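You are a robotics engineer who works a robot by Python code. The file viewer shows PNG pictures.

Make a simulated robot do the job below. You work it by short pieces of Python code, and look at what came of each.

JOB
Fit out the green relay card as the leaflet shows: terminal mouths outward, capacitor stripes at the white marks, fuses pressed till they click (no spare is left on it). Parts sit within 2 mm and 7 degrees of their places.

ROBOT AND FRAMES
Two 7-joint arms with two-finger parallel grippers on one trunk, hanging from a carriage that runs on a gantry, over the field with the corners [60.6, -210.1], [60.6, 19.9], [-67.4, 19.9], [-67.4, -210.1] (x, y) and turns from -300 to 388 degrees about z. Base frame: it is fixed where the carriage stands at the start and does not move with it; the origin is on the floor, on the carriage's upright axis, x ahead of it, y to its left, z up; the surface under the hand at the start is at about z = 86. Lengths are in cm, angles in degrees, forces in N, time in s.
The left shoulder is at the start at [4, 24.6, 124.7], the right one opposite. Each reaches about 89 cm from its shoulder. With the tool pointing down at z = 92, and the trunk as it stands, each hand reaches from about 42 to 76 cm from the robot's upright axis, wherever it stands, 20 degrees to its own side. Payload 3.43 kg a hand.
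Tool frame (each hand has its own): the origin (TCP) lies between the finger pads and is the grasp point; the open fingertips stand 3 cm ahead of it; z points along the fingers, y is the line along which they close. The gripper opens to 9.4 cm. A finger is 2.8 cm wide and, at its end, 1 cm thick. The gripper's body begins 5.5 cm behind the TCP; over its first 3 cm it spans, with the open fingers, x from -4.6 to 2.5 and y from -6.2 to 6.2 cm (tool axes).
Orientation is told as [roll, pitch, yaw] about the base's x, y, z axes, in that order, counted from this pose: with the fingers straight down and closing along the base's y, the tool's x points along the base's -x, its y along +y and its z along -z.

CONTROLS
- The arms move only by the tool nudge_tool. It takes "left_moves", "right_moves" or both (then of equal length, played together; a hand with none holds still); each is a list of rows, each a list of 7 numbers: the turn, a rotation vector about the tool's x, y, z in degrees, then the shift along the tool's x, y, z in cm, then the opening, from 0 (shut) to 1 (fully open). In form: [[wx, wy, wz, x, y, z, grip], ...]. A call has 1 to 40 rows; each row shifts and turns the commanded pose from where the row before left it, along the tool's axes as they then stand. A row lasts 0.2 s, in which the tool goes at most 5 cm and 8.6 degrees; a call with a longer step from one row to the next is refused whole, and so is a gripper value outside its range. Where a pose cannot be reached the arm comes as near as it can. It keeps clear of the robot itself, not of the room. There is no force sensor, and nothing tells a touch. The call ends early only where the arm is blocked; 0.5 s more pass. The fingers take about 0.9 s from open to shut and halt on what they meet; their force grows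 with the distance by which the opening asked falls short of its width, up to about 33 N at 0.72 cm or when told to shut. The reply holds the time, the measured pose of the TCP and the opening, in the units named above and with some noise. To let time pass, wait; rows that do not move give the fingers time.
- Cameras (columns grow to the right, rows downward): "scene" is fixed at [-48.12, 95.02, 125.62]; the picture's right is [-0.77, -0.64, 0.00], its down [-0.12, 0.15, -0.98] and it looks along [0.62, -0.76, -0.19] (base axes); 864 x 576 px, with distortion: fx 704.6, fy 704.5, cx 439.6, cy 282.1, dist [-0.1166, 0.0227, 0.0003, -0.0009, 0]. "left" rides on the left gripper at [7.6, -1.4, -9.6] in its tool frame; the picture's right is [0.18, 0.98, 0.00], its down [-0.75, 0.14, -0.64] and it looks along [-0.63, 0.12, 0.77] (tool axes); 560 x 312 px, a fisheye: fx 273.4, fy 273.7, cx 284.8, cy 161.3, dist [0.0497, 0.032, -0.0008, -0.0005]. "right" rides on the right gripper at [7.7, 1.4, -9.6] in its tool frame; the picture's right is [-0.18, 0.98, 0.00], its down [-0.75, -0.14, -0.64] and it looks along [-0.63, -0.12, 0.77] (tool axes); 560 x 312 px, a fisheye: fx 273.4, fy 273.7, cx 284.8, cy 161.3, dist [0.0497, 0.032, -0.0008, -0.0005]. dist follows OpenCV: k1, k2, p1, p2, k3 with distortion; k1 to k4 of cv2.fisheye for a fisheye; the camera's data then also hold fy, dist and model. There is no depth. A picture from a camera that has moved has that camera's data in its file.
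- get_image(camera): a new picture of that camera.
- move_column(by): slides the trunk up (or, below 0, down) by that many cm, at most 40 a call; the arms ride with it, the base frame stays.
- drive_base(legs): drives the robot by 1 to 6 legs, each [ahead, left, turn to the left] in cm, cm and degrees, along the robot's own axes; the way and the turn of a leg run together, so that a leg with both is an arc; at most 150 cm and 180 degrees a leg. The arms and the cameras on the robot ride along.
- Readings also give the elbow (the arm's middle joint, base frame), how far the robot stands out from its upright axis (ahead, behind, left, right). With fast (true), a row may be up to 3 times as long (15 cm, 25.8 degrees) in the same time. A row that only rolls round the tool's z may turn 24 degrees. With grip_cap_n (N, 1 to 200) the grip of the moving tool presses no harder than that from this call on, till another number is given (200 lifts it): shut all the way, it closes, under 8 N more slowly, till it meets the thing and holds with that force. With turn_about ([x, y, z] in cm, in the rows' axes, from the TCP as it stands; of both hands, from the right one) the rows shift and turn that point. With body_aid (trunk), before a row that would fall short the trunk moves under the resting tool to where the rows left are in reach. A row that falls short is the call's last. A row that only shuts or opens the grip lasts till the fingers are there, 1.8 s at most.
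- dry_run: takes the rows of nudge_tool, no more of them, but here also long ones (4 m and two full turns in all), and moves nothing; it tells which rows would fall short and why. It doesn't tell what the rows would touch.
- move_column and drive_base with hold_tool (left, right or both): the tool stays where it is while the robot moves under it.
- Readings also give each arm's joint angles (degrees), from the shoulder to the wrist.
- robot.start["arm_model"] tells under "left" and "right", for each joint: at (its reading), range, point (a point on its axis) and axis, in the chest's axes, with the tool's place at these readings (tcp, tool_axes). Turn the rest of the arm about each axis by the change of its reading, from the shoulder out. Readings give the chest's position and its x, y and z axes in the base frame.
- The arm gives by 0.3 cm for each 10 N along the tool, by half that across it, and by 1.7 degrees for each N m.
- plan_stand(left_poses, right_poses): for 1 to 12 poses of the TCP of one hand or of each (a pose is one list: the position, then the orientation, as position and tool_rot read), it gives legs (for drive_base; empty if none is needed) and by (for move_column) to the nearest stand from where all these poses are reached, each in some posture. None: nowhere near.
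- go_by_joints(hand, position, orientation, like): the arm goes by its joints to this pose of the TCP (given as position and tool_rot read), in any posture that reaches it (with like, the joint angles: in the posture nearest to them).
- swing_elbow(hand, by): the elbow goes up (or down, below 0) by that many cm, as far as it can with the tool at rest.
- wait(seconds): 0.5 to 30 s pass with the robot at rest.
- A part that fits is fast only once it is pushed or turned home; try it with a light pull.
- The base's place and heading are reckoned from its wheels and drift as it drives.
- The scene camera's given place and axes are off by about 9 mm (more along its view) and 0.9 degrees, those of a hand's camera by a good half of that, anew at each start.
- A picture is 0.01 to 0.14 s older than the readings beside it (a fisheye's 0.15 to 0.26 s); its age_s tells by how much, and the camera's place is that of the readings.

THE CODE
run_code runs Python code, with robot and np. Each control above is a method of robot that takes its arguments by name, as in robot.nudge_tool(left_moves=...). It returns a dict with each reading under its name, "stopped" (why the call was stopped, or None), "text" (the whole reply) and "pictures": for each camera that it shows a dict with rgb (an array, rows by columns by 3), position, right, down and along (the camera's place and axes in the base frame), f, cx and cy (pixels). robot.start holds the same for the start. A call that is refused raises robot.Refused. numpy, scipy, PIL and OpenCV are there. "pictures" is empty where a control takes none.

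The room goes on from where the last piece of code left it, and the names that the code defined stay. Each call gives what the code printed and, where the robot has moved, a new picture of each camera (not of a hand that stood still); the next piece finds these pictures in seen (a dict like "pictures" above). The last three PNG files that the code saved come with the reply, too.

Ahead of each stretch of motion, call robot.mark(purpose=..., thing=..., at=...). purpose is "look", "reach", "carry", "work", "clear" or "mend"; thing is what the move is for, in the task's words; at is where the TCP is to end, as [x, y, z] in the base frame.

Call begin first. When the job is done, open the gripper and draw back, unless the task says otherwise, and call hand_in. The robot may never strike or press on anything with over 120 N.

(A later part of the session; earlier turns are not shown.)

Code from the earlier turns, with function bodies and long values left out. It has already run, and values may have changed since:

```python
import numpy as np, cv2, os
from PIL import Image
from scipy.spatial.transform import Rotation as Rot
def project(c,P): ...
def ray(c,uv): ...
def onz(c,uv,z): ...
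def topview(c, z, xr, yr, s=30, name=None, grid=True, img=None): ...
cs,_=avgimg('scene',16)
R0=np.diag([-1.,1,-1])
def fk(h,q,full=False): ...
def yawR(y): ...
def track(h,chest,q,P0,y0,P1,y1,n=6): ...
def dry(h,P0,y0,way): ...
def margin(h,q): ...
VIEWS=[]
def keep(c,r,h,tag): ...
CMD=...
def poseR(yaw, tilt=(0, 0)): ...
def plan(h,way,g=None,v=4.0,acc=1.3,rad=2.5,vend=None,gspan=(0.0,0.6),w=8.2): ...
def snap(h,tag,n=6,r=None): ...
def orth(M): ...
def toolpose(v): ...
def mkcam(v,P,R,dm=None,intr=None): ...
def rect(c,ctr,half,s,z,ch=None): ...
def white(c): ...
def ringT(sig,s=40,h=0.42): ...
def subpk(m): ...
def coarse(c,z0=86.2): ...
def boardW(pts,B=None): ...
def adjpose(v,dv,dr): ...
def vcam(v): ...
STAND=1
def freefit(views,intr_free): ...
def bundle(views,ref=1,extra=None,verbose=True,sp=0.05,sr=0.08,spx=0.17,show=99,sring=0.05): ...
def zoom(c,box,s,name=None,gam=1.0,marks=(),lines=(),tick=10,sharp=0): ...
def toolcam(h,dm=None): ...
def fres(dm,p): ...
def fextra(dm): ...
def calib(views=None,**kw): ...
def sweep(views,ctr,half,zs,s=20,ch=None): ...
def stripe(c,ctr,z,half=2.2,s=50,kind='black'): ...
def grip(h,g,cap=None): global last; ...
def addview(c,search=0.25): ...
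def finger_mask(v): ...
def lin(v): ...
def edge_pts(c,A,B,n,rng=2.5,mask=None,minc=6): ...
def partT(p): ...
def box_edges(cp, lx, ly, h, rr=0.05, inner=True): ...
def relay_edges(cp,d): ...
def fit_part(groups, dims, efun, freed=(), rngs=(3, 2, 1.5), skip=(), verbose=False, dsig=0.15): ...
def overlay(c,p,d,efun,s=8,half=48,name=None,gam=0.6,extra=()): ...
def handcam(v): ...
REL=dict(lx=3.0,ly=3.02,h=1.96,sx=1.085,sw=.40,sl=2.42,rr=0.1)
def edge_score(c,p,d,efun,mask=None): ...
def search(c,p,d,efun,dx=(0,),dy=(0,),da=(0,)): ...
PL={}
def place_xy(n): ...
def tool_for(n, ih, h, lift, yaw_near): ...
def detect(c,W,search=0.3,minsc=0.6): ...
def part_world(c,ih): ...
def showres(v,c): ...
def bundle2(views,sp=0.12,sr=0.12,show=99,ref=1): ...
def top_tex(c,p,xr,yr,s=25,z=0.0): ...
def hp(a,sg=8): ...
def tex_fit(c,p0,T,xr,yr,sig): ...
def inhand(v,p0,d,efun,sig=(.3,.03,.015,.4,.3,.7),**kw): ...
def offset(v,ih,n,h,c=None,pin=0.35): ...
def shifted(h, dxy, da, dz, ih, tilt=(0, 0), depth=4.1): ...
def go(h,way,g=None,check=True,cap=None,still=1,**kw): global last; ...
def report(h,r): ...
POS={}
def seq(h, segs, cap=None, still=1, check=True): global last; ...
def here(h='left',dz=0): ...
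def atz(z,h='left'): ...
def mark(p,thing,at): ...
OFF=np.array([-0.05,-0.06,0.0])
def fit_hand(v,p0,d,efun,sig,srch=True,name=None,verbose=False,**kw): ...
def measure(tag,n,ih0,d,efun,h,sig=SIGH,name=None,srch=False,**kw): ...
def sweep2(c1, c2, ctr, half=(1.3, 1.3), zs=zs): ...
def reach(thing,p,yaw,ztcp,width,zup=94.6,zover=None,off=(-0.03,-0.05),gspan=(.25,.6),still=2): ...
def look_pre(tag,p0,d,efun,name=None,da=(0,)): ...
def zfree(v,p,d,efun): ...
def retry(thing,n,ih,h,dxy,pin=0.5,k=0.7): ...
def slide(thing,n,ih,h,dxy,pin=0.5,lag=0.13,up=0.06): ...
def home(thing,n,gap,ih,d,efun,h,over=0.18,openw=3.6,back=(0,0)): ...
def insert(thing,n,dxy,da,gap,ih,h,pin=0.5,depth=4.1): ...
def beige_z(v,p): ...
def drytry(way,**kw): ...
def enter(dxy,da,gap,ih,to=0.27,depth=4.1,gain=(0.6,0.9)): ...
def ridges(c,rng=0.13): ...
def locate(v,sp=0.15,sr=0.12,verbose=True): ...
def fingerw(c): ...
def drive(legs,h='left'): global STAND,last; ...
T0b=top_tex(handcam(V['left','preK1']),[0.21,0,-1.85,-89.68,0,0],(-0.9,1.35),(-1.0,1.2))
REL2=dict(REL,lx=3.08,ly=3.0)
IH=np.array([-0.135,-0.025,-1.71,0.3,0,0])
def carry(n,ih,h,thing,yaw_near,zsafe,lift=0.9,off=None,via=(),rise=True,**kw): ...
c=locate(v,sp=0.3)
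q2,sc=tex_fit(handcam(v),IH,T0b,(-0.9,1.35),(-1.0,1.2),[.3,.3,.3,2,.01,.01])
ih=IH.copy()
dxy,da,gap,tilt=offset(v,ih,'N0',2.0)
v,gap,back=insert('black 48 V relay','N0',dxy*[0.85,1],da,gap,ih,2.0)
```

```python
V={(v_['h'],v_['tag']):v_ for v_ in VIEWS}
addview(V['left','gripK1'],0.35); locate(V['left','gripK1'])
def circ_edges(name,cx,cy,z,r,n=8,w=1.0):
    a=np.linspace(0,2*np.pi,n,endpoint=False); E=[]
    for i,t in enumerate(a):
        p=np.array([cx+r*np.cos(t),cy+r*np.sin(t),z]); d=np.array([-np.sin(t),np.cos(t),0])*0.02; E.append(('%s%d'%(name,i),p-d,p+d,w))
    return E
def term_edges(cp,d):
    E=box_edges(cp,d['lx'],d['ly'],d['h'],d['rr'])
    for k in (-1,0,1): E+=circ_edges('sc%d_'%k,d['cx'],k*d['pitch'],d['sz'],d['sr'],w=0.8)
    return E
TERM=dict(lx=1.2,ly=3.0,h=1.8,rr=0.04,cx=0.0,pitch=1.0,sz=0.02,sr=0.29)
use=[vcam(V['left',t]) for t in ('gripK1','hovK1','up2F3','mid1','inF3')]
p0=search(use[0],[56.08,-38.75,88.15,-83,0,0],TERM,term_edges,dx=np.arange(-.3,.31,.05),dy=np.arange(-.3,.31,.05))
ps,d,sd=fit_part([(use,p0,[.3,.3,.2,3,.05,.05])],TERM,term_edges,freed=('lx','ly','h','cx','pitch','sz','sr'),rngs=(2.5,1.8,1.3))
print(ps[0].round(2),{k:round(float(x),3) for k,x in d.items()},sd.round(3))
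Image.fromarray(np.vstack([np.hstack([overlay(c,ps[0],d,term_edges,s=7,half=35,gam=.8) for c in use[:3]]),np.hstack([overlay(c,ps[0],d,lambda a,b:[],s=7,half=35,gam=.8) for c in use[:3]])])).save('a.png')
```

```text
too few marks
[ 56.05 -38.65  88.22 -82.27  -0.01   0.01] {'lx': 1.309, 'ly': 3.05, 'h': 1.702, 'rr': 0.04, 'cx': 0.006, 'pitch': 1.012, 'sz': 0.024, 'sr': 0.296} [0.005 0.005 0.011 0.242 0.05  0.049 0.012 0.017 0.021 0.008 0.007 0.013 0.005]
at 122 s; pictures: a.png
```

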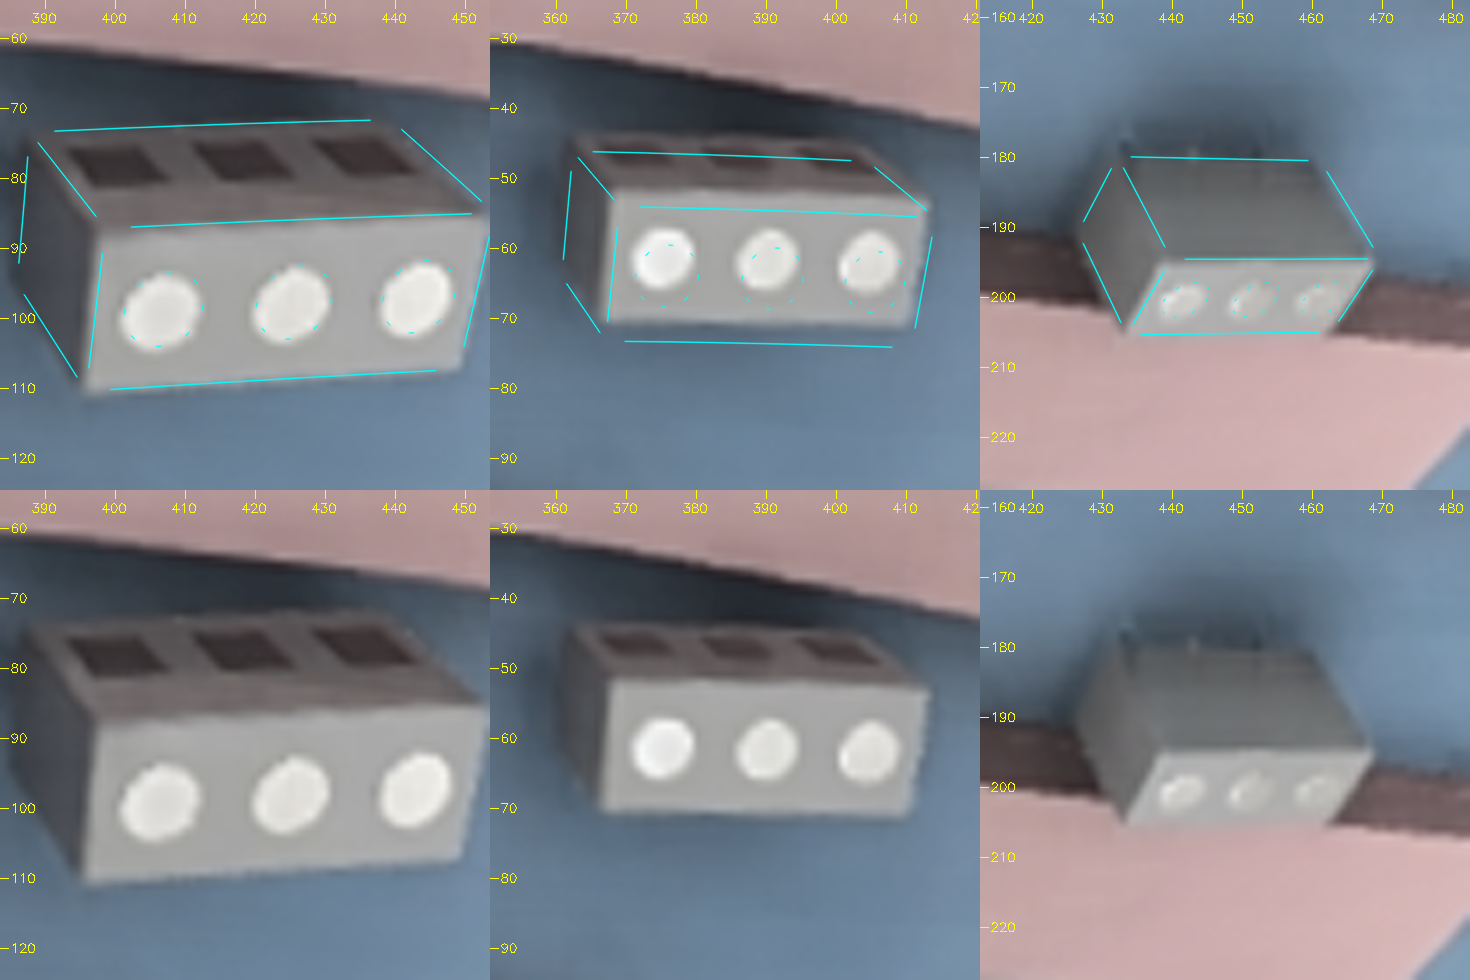

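```python
use=[vcam(V['left',t]) for t in ('preK1','hovK1','up2F3','mid1','inF3')]
p0=np.array([56.05,-38.75,88.13,-82.3,0,0])
ps,d,sd=fit_part([(use,p0,[.3,.3,.2,3,.05,.05])],TERM,term_edges,freed=('lx','ly','h','cx','pitch','sz','sr'),rngs=(2.5,1.8,1.3))
print(ps[0].round(2),{k:round(float(x),3) for k,x in d.items()},sd.round(3)); POS['G1']=ps[0]
Image.fromarray(np.hstack([overlay(c,ps[0],d,term_edges,s=7,half=35,gam=.8) for c in use[:3]])).save('a.png')
for c in use[:3]: print(onz(c,project(c,[56,-40.1,87.2]),87.2))
Image.fromarray(np.hstack([topview(c,87.2,(51,61),(-43,-33),s=50) for c in (use[0],use[2],use[3])])).save('b.png')
```

```text
[ 56.09 -38.79  88.13 -81.9    0.     0.01] {'lx': 1.267, 'ly': 3.066, 'h': 1.787, 'rr': 0.04, 'cx': -0.007, 'pitch': 0.998, 'sz': 0.015, 'sr': 0.28} [0.003 0.003 0.008 0.166 0.05  0.049 0.008 0.01  0.016 0.005 0.005 0.01  0.003]
[[ 56.  -40.1  87.2]]
[[ 56.  -40.1  87.2]]
[[ 56.  -40.1  87.2]]
at 122 s; pictures: a.png, b.png
```

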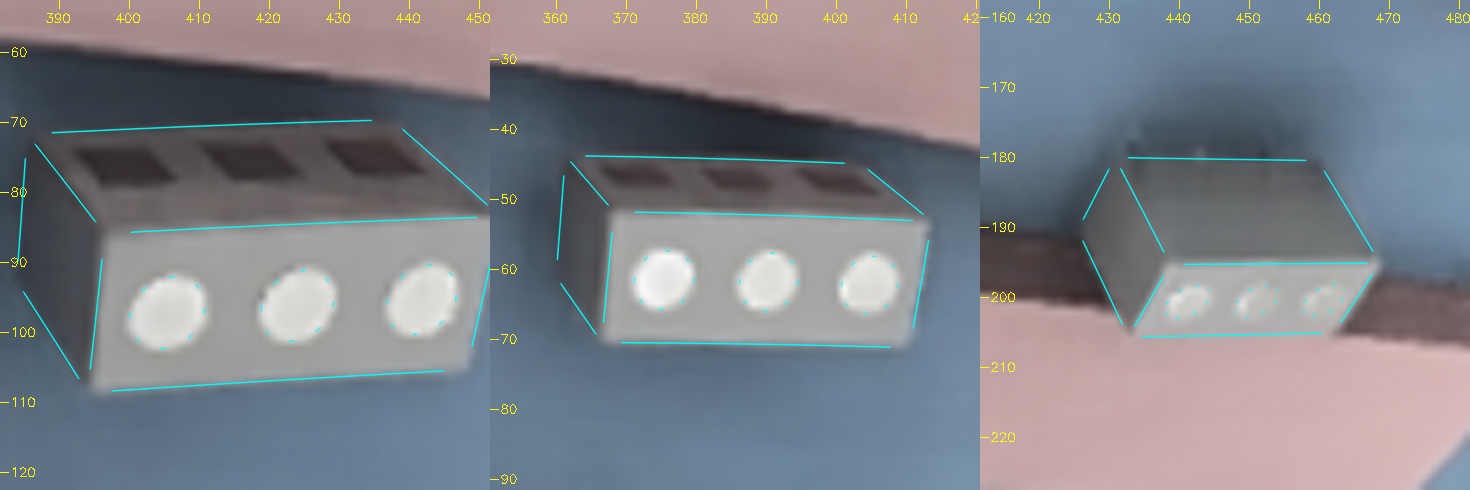

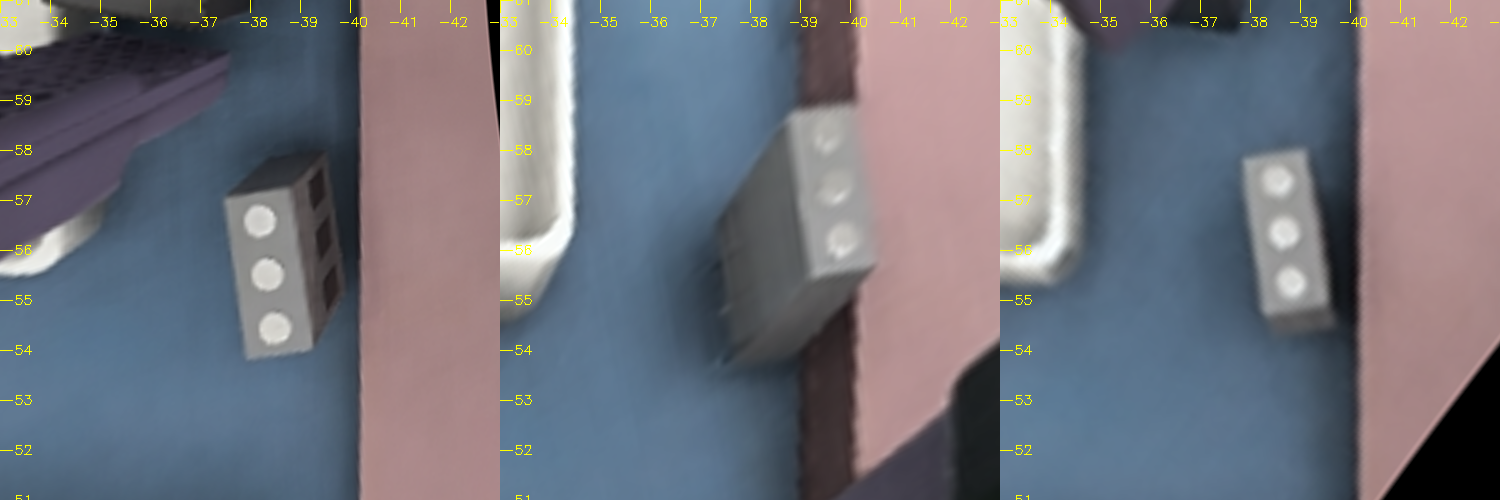

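```python
TERM=dict(lx=1.25,ly=3.05,h=1.79,rr=0.04,cx=0.0,pitch=1.0,sz=0.015,sr=0.28)
PL.update(TFL=((6.2,4.65),0.),TFR=((6.2,-4.75),0.),TNL=((-6.2,4.65),180.),TNR=((-6.2,-4.75),180.))
def tcp_for(p,yaw,ihx=0.0):
    return np.array(p[:2])-Rot.from_euler('z',yaw,degrees=True).apply([ihx,0,0])[:2]
p=POS['G1']; yw=p[3]+180; xy=tcp_for(p,yw,-0.5)
reach('grey terminal',xy,yw,91.7,3.9,zup=94.6,zover=93.8,off=(-0.03,-0.2),gspan=(.3,.35))
def look_part(tag,pw,d,efun,name=None,rng=0.4,sz=0.03,da=(0,),sp=0.2):
    v=snap('left',tag,8); n=addview(v,0.4); c=locate(v,sp=sp) if n>=5 else vcam(v)
    p0=search(c,pw,d,efun,dx=np.arange(-rng,rng+.01,.05 if rng<.5 else .1),dy=np.arange(-rng,rng+.01,.05 if rng<.5 else .1),da=da)
    ps,_,sd=fit_part([([c],p0,[.3,.3,sz,3,.05,.05])],d,efun,rngs=(2,1.5)); p=ps[0]
    rel=R0@c['R'].T@(p[:3]-c['P']); print('part',p.round(2),'tool',c['P'].round(2),'cmd',CMD['left']['P'].round(2),'in hand frame',rel.round(2))
    if name: overlay(c,p,d,efun,s=8,name=name,gam=.8,half=55)
    return v,c,p
v,c,p=look_part('hovG1',POS['G1'],TERM,term_edges,'a.png')
```

```text
19 rows t=125.6 pos [55.97, -38.15, 91.72] err [-0.08 -0.05  0.02] rot [ 0.2  0.2 -0.1] w 3.88 q [91, -8, -115, 73, -67, 8, -89] chest z 129.78 
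part [ 56.03 -38.77  88.14 -81.89  -0.01  -0.01] tool [ 55.96 -38.15  91.7 ] cmd [ 56.05 -38.1   91.7 ] in hand frame [-0.64  0.01 -3.56]
at 126 s; pictures: scene, left, a.png
```

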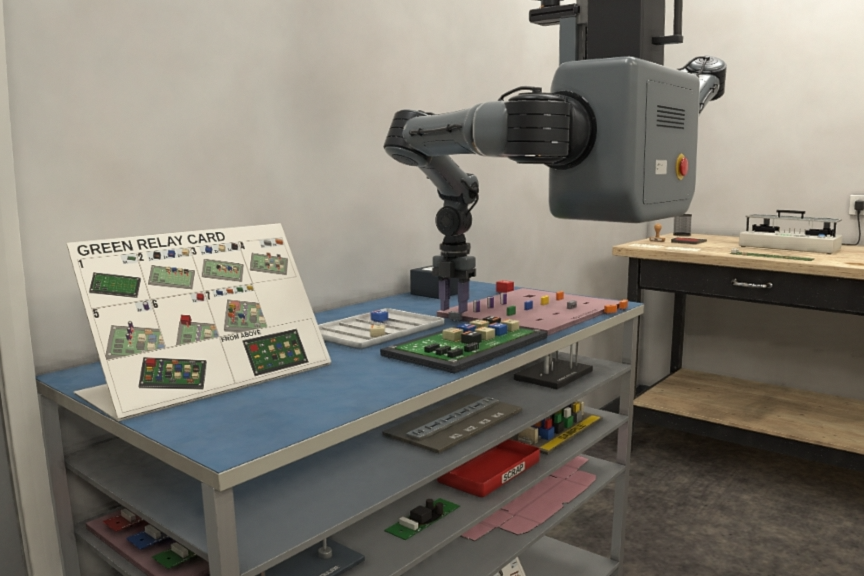

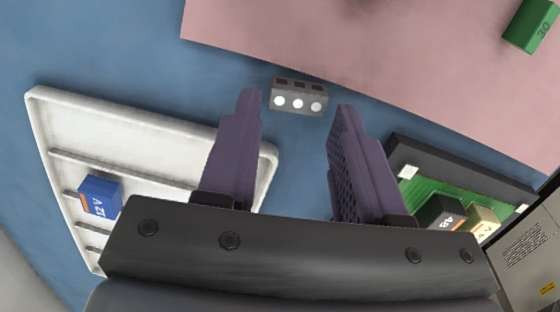

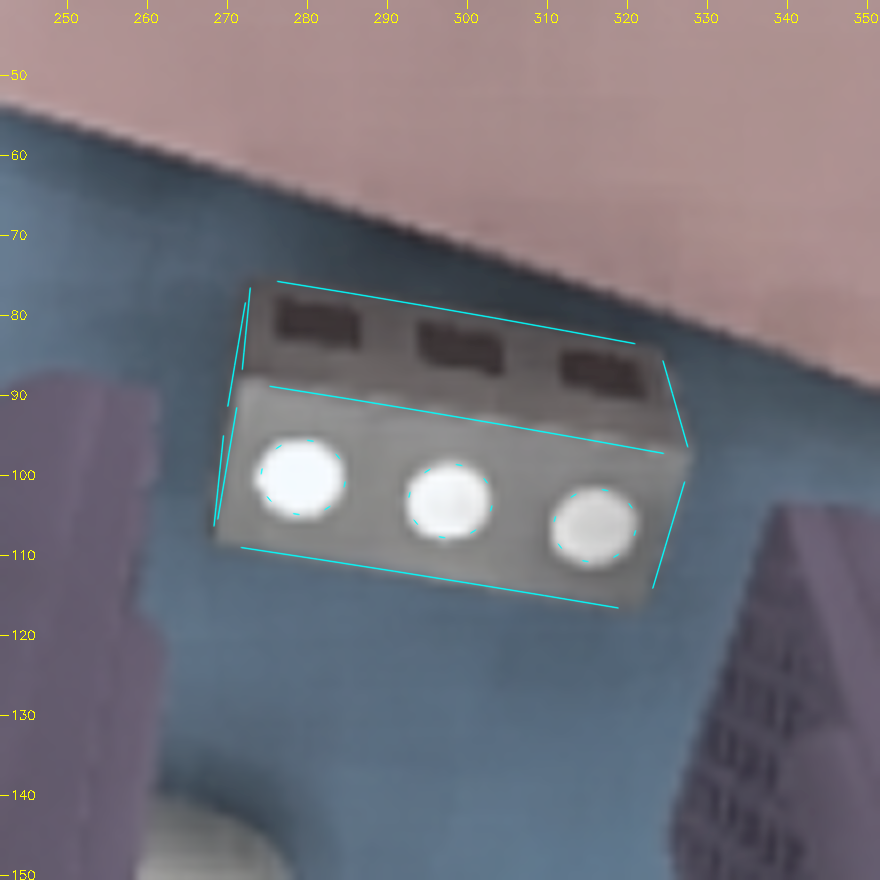

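```python
s=CMD['left']; G=(s['P'][0],s['P'][1]-0.12,90.12,s['yaw'])
mark('reach','grey terminal',G)
seq('left',[([G],dict(v=.8,acc=1.5))],still=0)
grip('left',0.0,cap=18)
v=snap('left','gripG1',8); v['st']=STAND
def screw_edges(cp,d): return [e for e in term_edges(cp,d) if e[0].startswith('sc')]
def term_hand(v,p0,d=None,name=None,zk=None):
    d=TERM if d is None else d; hc=handcam(v); p=search(hc,p0,d,term_edges,dx=np.arange(-.4,.41,.04))
    ps,dd,sd=fit_part([([hc],p,[.3,.1,.3,1.5,.05,.05])],d,screw_edges,freed=('sr',),rngs=(2,1.5,1.2)); q=ps[0]; print('screws',q.round(3),sd[:4].round(3),round(dd['sr'],3))
    if zk is not None: q=q.copy(); z=0.6*q[2]+0.4*zk; q[0]-=(z-q[2])*0.62; q[2]=z
    ps,_,sd=fit_part([([hc],q,[.3,.05,.003,1,.3,2.0])],d,term_edges,rngs=(1.8,1.3)); print('all',ps[0].round(3),sd.round(2))
    if name: overlay(hc,ps[0],d,term_edges,s=10,name=name,gam=.8,half=42)
    return ps[0]
IH=term_hand(v,[-0.52,0,-1.98,180,0,0],name='a.png',zk=-1.98)
```

```text
3 rows t=126.5 pos [55.94, -38.29, 90.04] err [-0.11 -0.07 -0.08] rot [ 0.2  0.2 -0.2] w 3.88 q [89, -9, -116, 71, -66, 8, -90] chest z 129.78 
t=127.5 pos [55.95, -38.33, 90.04] err [-0.1  -0.11 -0.08] rot [ 0.2  0.2 -0.2] w 3.03 q [89, -9, -116, 71, -66, 8, -90] chest z 129.78 
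screws [ -0.389  -0.     -1.903 180.35    0.      0.   ] [0.054 0.014 0.089 0.44 ] 0.276
all [ -0.377   0.005  -1.933 180.876  -0.528  -1.201] [0.01 0.01 0.   0.52 0.25 0.79]
at 128 s; pictures: scene, left, a.png
```

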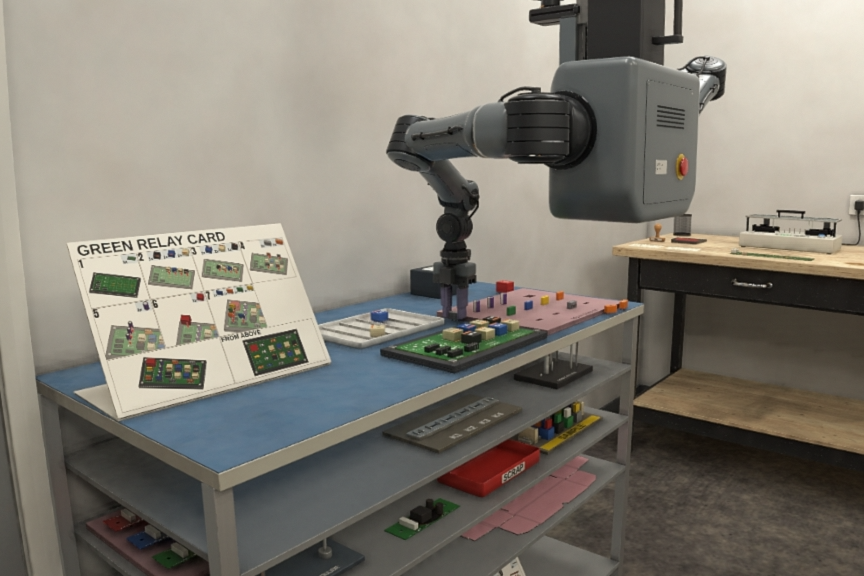

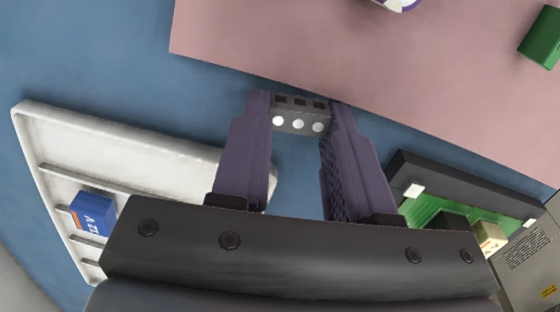

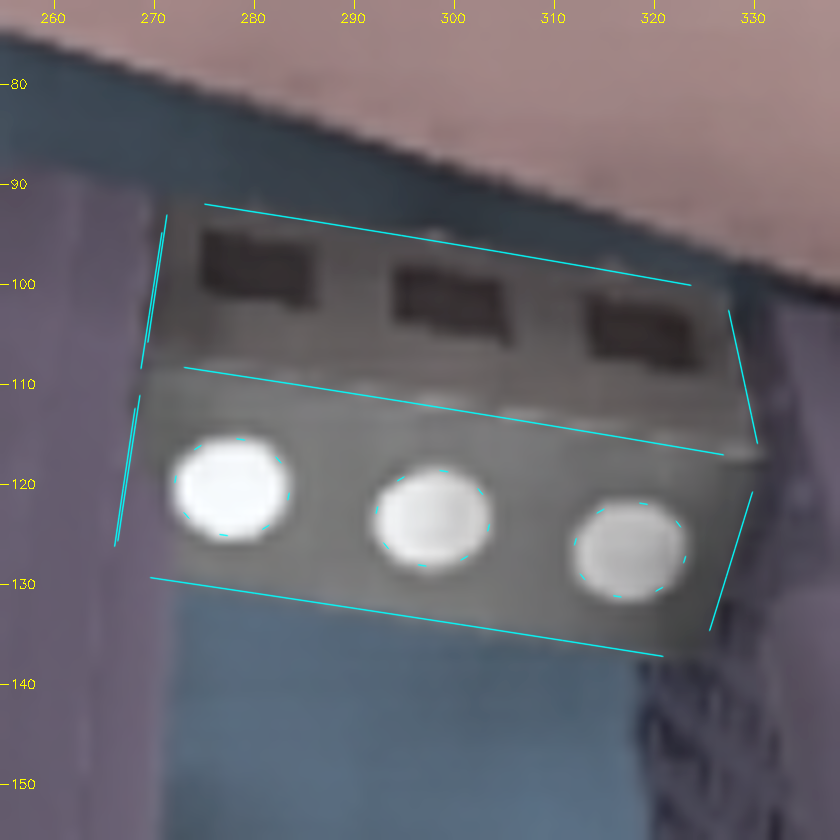

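```python
IH=np.array([-0.38,0.0,-1.92,180.4,-0.3,0])
carry('TFR',IH,1.8,'grey terminal',180,94.6,off=(-.05,-.15,-.05))
def term_measure(tag,n,IH,d=None):
    v=snap('left',tag,8); addview(v,0.4); c=locate(v,sp=0.25); d=TERM if d is None else d
    hc=handcam(v); ps,dd,sd=fit_part([([hc],IH,[.3,.1,.3,1.5,.05,.05])],d,screw_edges,freed=('sr',),rngs=(2,1.5,1.2)); print('screws',ps[0].round(3))
    ps,_,sd=fit_part([([hc],IH,[.3,.03,.003,.4,1.0,.1])],d,term_edges,rngs=(1.8,1.3)); ih=ps[0]
    overlay(hc,ih,d,term_edges,s=9,name='a.png',gam=.8,half=50)
    print('true-cmd',(c['P']-CMD['left']['P']).round(2),end=' ')
    return (v,ih)+offset(v,ih,n,1.8)
v,ih,dxy,da,gap,tilt=term_measure('hovTFR','TFR',IH)
```

```text
20 rows t=131.6 pos [45.13, -31.14, 92.5] err [-0.05  0.04  0.16] rot [ 0.3  0.3 -0.2] w 3.03 q [91, 6, -111, 106, -70, -4, 8] chest z 129.53 
rings 17 lines 75 rms 0.06 dv [ 0.07 -0.19 -0.07  0.11 -0.04  0.1 ] P [ 45.24 -31.27  92.39] rpy [ -0.38  -0.22 179.2 ]
screws [ -0.399  -0.004  -1.893 179.73   -0.299  -0.001]
true-cmd [ 0.06 -0.09  0.05] TFR: in hand [ -0.38  -0.    -1.92 179.88  -0.89  -0.02] | to go xy [-0.116 -0.093] yaw 0.53 gap 1.00 tilt fix [-0.35  0.67]
at 132 s; pictures: scene, left, a.png
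```

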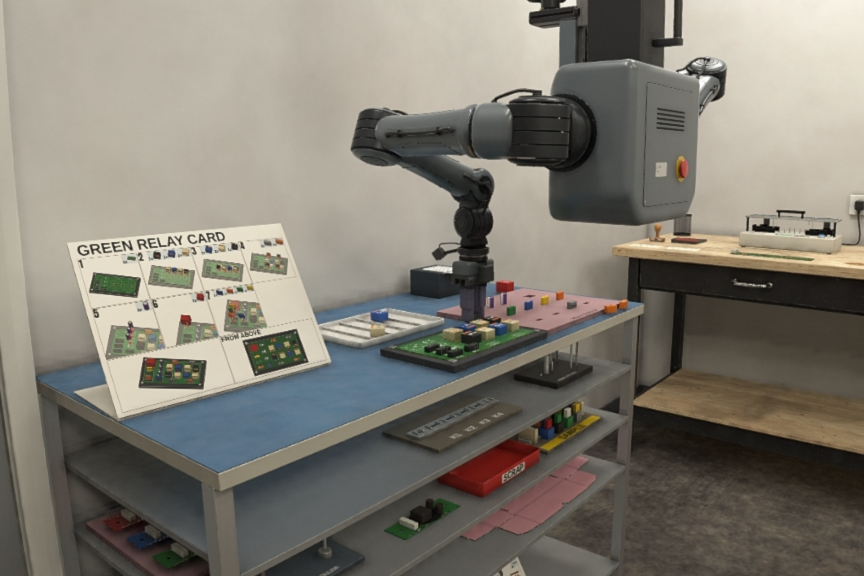

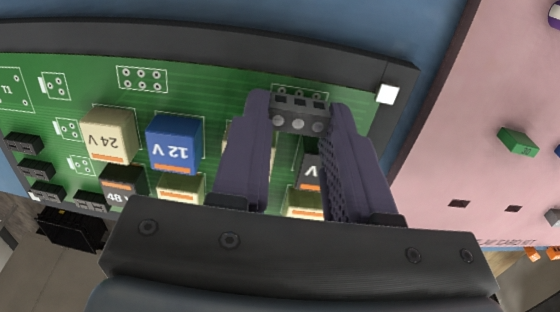

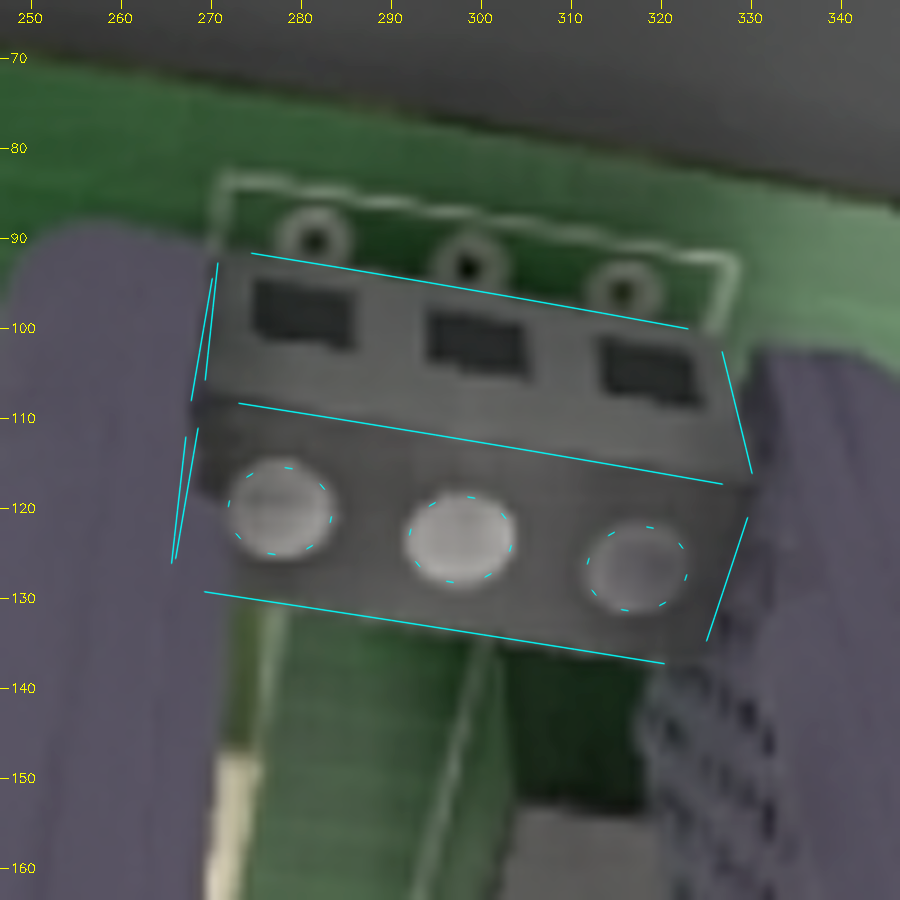

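```python
ih=np.array([-0.385,0,-1.91,180.05,-0.6,0]); dxy,da,gap,tilt=offset(v,ih,'TFR',1.8)
v,gap,back=insert('grey terminal','TFR',dxy*[1.1,1.05],da,gap,ih,1.8)
home('grey terminal','TFR',gap,ih,TERM,term_edges,1.8,back=back,openw=3.9,over=0.14)
```

```text
TFR: in hand [ -0.38   0.    -1.91 180.05  -0.6    0.  ] | to go xy [-0.114 -0.092] yaw 0.35 gap 1.01 tilt fix [-0.38  0.38]
6 rows t=132.9 pos [45.39, -31.36, 91.91] err [ 0.29 -0.09  0.31] rot [ 0.3  0.2 -0. ] w 3.03 q [91, 6, -111, 106, -70, -5, 9] chest z 129.54 
rings 17 lines 68 rms 0.07 dv [-0.03 -0.05 -0.04  0.09  0.01  0.13] P [ 45.26 -31.33  91.88] rpy [ -0.36  -0.16 179.68]
true-cmd [ 0.16 -0.06  0.27] TFR: in hand [ -0.38   0.    -1.91 180.05  -0.6    0.  ] | to go xy [-0.14  -0.029] yaw -0.13 gap 0.50 tilt fix [-0.36  0.44]
6 rows t=134.2 pos [45.03, -31.37, 91.87] err [ 0.17 -0.05  0.25] rot [ 0.4 -0.1 -0. ] w 3.03 q [91, 6, -111, 106, -70, -5, 9] chest z 129.53 
rings 17 lines 65 rms 0.08 dv [ 0.09 -0.07 -0.08  0.08  0.03  0.14] P [ 45.09 -31.4   91.75] rpy [ -0.47   0.11 179.72]
true-cmd [ 0.23 -0.08  0.12] TFR: in hand [ -0.38   0.    -1.91 180.05  -0.6    0.  ] | to go xy [0.017 0.034] yaw -0.17 gap 0.37 tilt fix [-0.46  0.71]
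3 rows t=134.9 pos [45.12, -31.29, 91.38] err [0.18 0.02 0.27] rot [0.3 0.2 0.1] w 3.03 q [90, 5, -111, 106, -70, -5, 9] chest z 129.55 
TFR: in hand [ -0.38   0.    -1.91 180.05  -0.6    0.  ] | to go xy [0.009 0.031] yaw -0.14 gap 0.02 tilt fix [-0.38  0.59]
1 rows t=135.9 pos [45.04, -31.37, 91.21] err [ 0.1  -0.06  0.1 ] rot [0.3 0.2 0.1] w 3.9 q [90, 5, -112, 105, -69, -5, 9] chest z 129.53
at 136 s; pictures: scene, left
```

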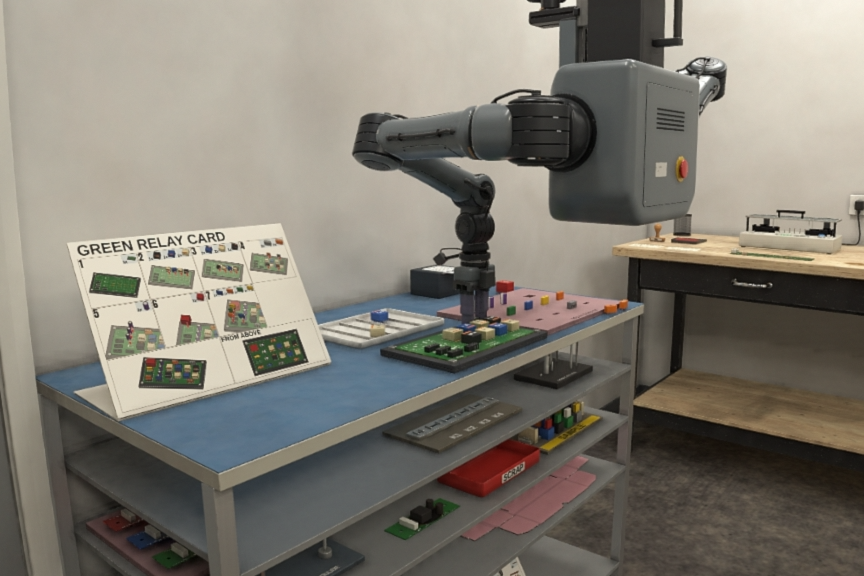

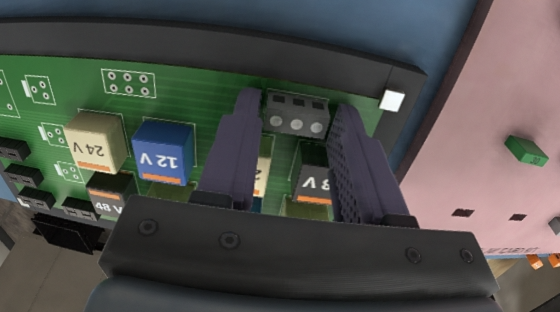

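```python
V={(v_['h'],v_['tag']):v_ for v_ in VIEWS}
cR0,cR1,cL1=vcam(V['right','start']),vcam(V['right','stand1']),vcam(V['left','stand1'])
Image.fromarray(np.hstack([topview(cR0,88.15,(25,42),(-80,-58),s=34),topview(vcam(V['right','up']),88.15,(25,42),(-80,-58),s=34)])).save('a.png')
topview(cR1,88.9,(40,73),(-82,-42),s=32,name='b.png')
for uv in ((540,200),(625,215)):
    d=ray(cs,uv)[0]; t=(-13-cs['position'][1])/d[1]; print(cs['position']+t*d)
poses=[[29.5,-69,90,0,0,155],[29.3,-76,90,0,0,188],[29.3,-76,95,0,0,188],[37.7,-64,91,0,0,180],[55,-58,92,0,0,180],[67,-77,90.5,0,0,180],[33,-22,91.5,0,0,180],[33,-31,91.5,0,0,0],[44,-10,92,0,0,180],[33.5,-10,97,0,0,180],[45.5,-22,91.5,0,0,180]]
print(robot.plan_stand(left_poses=poses)['text']); print(robot.plan_stand(left_poses=poses[:5]+poses[6:])['text'])
q0=np.array(last['left_joint angles']); Pl=fk('left',q0)[0]
for b in [(5,-66,129.7),(7,-70,129.7),(9,-73,129.7),(10,-75,127),(12,-74,129.7)]:
    out=[]
    for P in poses:
        q,e,a=track('left',np.zeros(3),q0,Pl,180,np.array(P[:3])-np.array(b),180,n=6)
        out.append('%.1f/%d(j%d)/%d'%(e,*margin('left',q),q[6]))
    print(b,' '.join(out))
```

```text
[ 17.61279201 -13.         115.74588195]
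[  1.22026959 -13.         114.18295045]
legs: [[30.0, -30.0, 0.0]]
by: 10.0
legs: [[0.0, -30.0, 0.0]]
by: 0.0
(5, -66, 129.7) 0.0/16(j5)/28 0.0/9(j2)/28 0.0/8(j2)/33 0.0/17(j5)/12 0.0/16(j5)/-19 10.2/0(j2)/25 0.0/14(j5)/-59 0.0/10(j4)/-39 0.0/12(j5)/-80 0.0/8(j5)/-79 0.0/12(j5)/-60
(7, -70, 129.7) 0.0/16(j5)/31 0.0/12(j2)/32 0.0/12(j2)/37 0.0/17(j5)/12 0.0/16(j5)/-19 1.4/0(j2)/-13 0.0/18(j5)/-67 0.0/11(j4)/-48 0.0/12(j5)/-87 0.0/11(j5)/-86 0.0/12(j5)/-66
(9, -73, 129.7) 0.0/12(j4)/34 0.0/15(j2)/36 0.0/14(j2)/41 0.0/16(j4)/13 0.0/16(j5)/-19 0.0/6(j2)/-35 0.0/21(j5)/-73 0.0/11(j4)/-56 0.0/13(j5)/-92 0.0/14(j5)/-91 0.0/13(j5)/-71
(10, -75, 127) 0.0/5(j4)/38 0.0/15(j4)/41 0.0/10(j4)/46 0.0/10(j4)/16 0.0/15(j5)/-18 0.0/13(j5)/-29 0.0/18(j5)/-76 0.0/9(j4)/-59 0.0/9(j5)/-96 0.0/13(j5)/-94 0.0/9(j5)/-74
(12, -74, 129.7) 0.0/8(j4)/40 0.0/12(j2)/42 0.0/12(j2)/48 0.0/11(j4)/18 0.0/15(j5)/-16 0.0/14(j5)/-27 0.0/20(j4)/-77 0.0/8(j4)/-60 0.0/15(j5)/-93 0.0/19(j5)/-93 0.0/14(j5)/-73
at 136 s; pictures: scene, a.png, b.png
```

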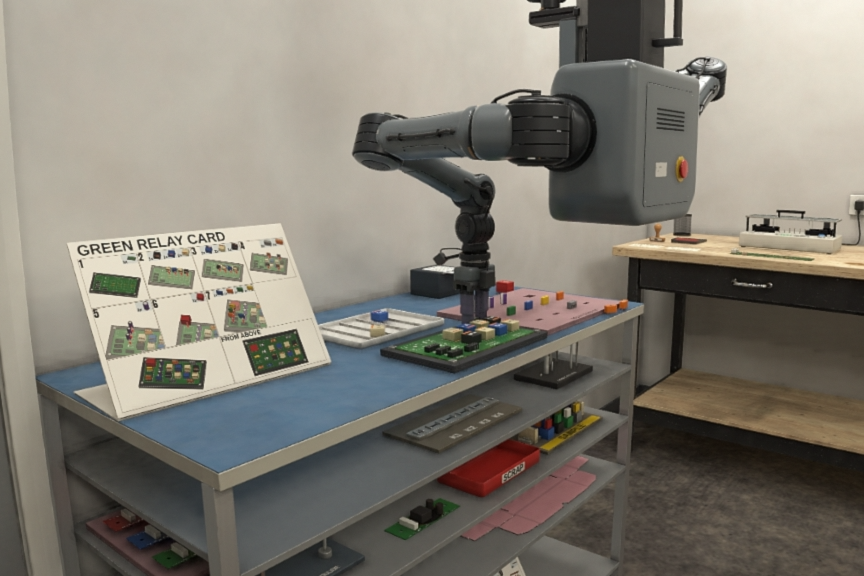

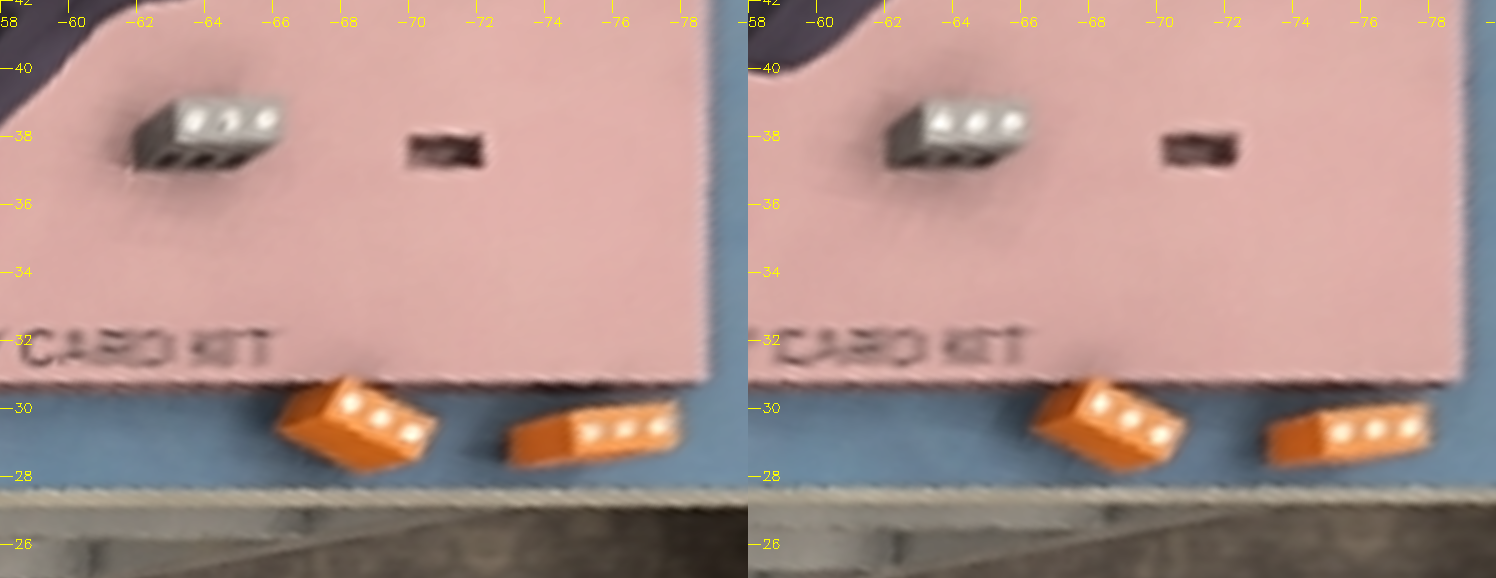

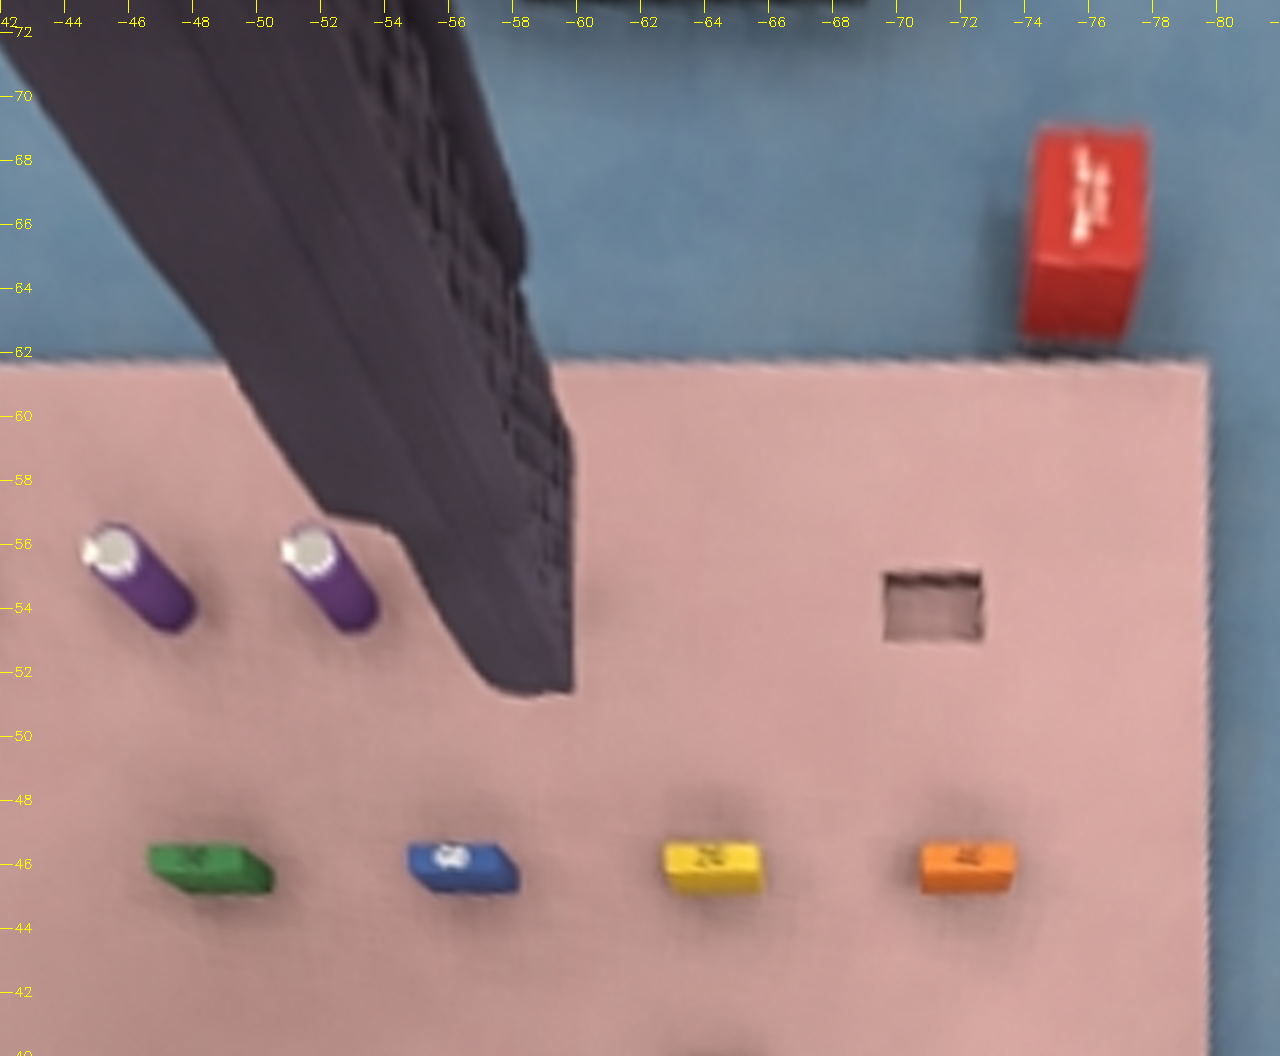

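```python
mark('reach','orange terminal',(31,-74.3,96))
seq('left',[([atz(95.0),(31,-31.3,96,184)],dict(rad=2.0,acc=1.1))],still=0)
drive([[0,-43,0]])
v=snap('left','stand2',8); v['st']=STAND; c=vcam(v)
topview(c,88.15,(24,40),(-82,-60),s=60,name='a.png');
```

```text
8 rows t=138.0 pos [30.92, -31.52, 96.32] err [-0.08 -0.22  0.32] rot [ 0.2 -0.2 -0.1] w 3.9 q [97, -4, -110, 129, -70, -7, 44] chest z 129.82 
asked [[0, -43, 0]] chest moved [  0.01 -42.81  -0.05] base [ 10.32 -29.92   0.  ] [9.84, -72.94, -0.0] None
t=140.4 pos [30.78, -74.43, 96.22] err [-0.22 -0.23  0.22] rot [ 0.2 -0.1 -0.2] w 3.9 q [97, -4, -109, 129, -70, -6, 44] chest z 129.77
at 140 s; pictures: scene, right, left, a.png
```

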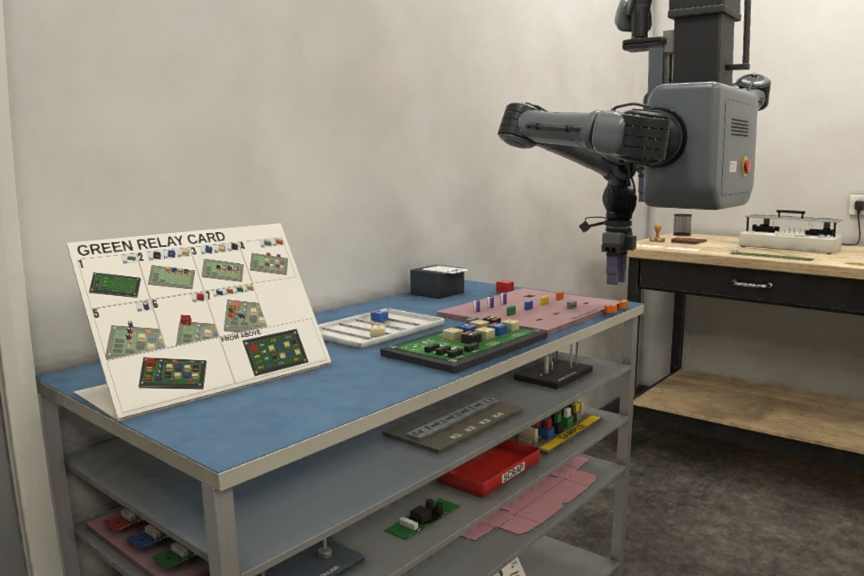

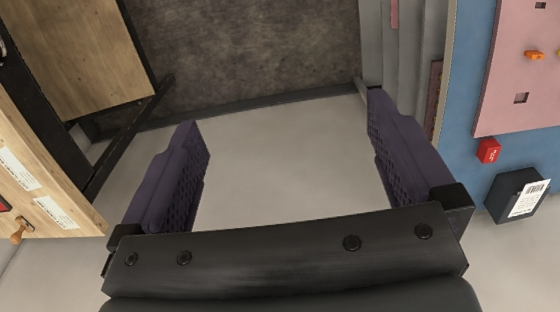

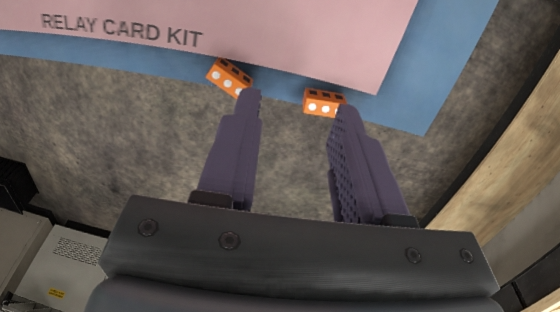

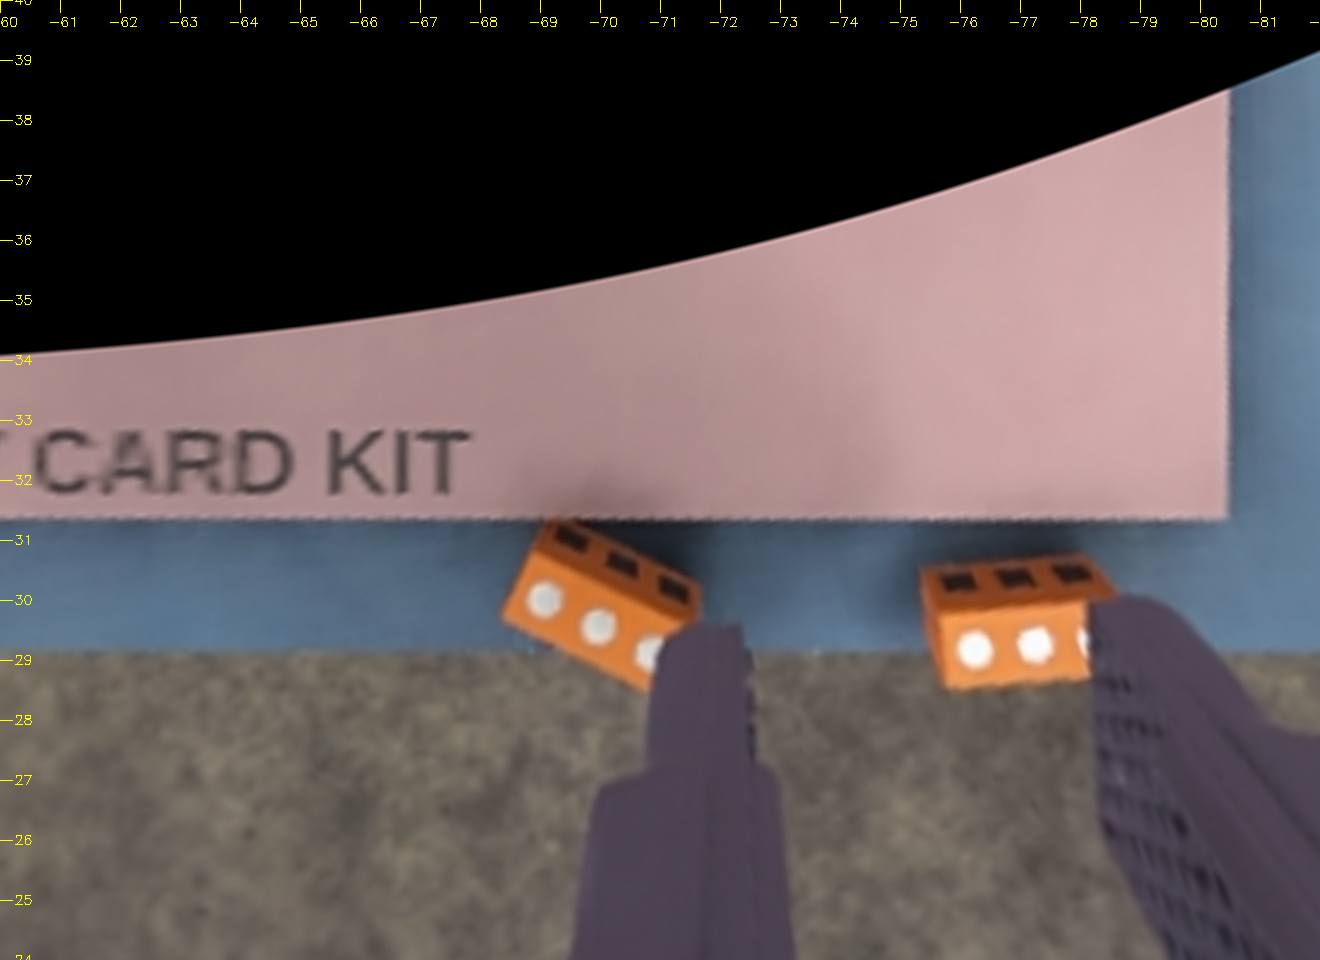

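```python
for n,p0 in (('O2',[29.25,-77.25,88.2,3.5,0,0]),('O1',[29.55,-69.95,88.2,-26,0,0])):
    ps,_,sd=fit_part([([c],p0,[.3,.3,.08,3,.05,.05])],TERM,term_edges,rngs=(2,1.5)); POS[n]=ps[0]; print(n,ps[0].round(2),sd.round(2))
p=POS['O2']; yw=p[3]+180; xy=tcp_for(p,yw,-0.0+0.0)+[-0.25,0]
G=(xy[0]+0.1,xy[1]+0.15,91.7,yw); mark('reach','orange terminal',G)
seq('left',[([(G[0],G[1],93.5,yw),G],dict(rad=1.2,acc=1.0,v=2))],still=2)
v,c,p=look_part('hovO2',POS['O2'],TERM,term_edges,'a.png',sz=0.15)
```

```text
O2 [ 29.32 -77.21  88.28   4.04  -0.     0.  ] [0.03 0.02 0.06 0.59 0.05 0.05]
O1 [ 29.66 -70.01  88.33 -26.19  -0.01  -0.  ] [0.03 0.01 0.06 0.39 0.05 0.05]
7 rows t=141.9 pos [28.98, -77.07, 91.92] err [-0.19 -0.01  0.22] rot [ 0.2 -0.1 -0.2] w 3.9 q [92, -11, -114, 122, -68, -11, 45] chest z 129.7 
part [ 29.51 -77.34  88.43   4.72  -0.01   0.  ] tool [ 28.94 -77.08  91.93] cmd [ 29.17 -77.06  91.7 ] in hand frame [-0.54  0.31 -3.5 ]
at 142 s; pictures: scene, left, a.png
```

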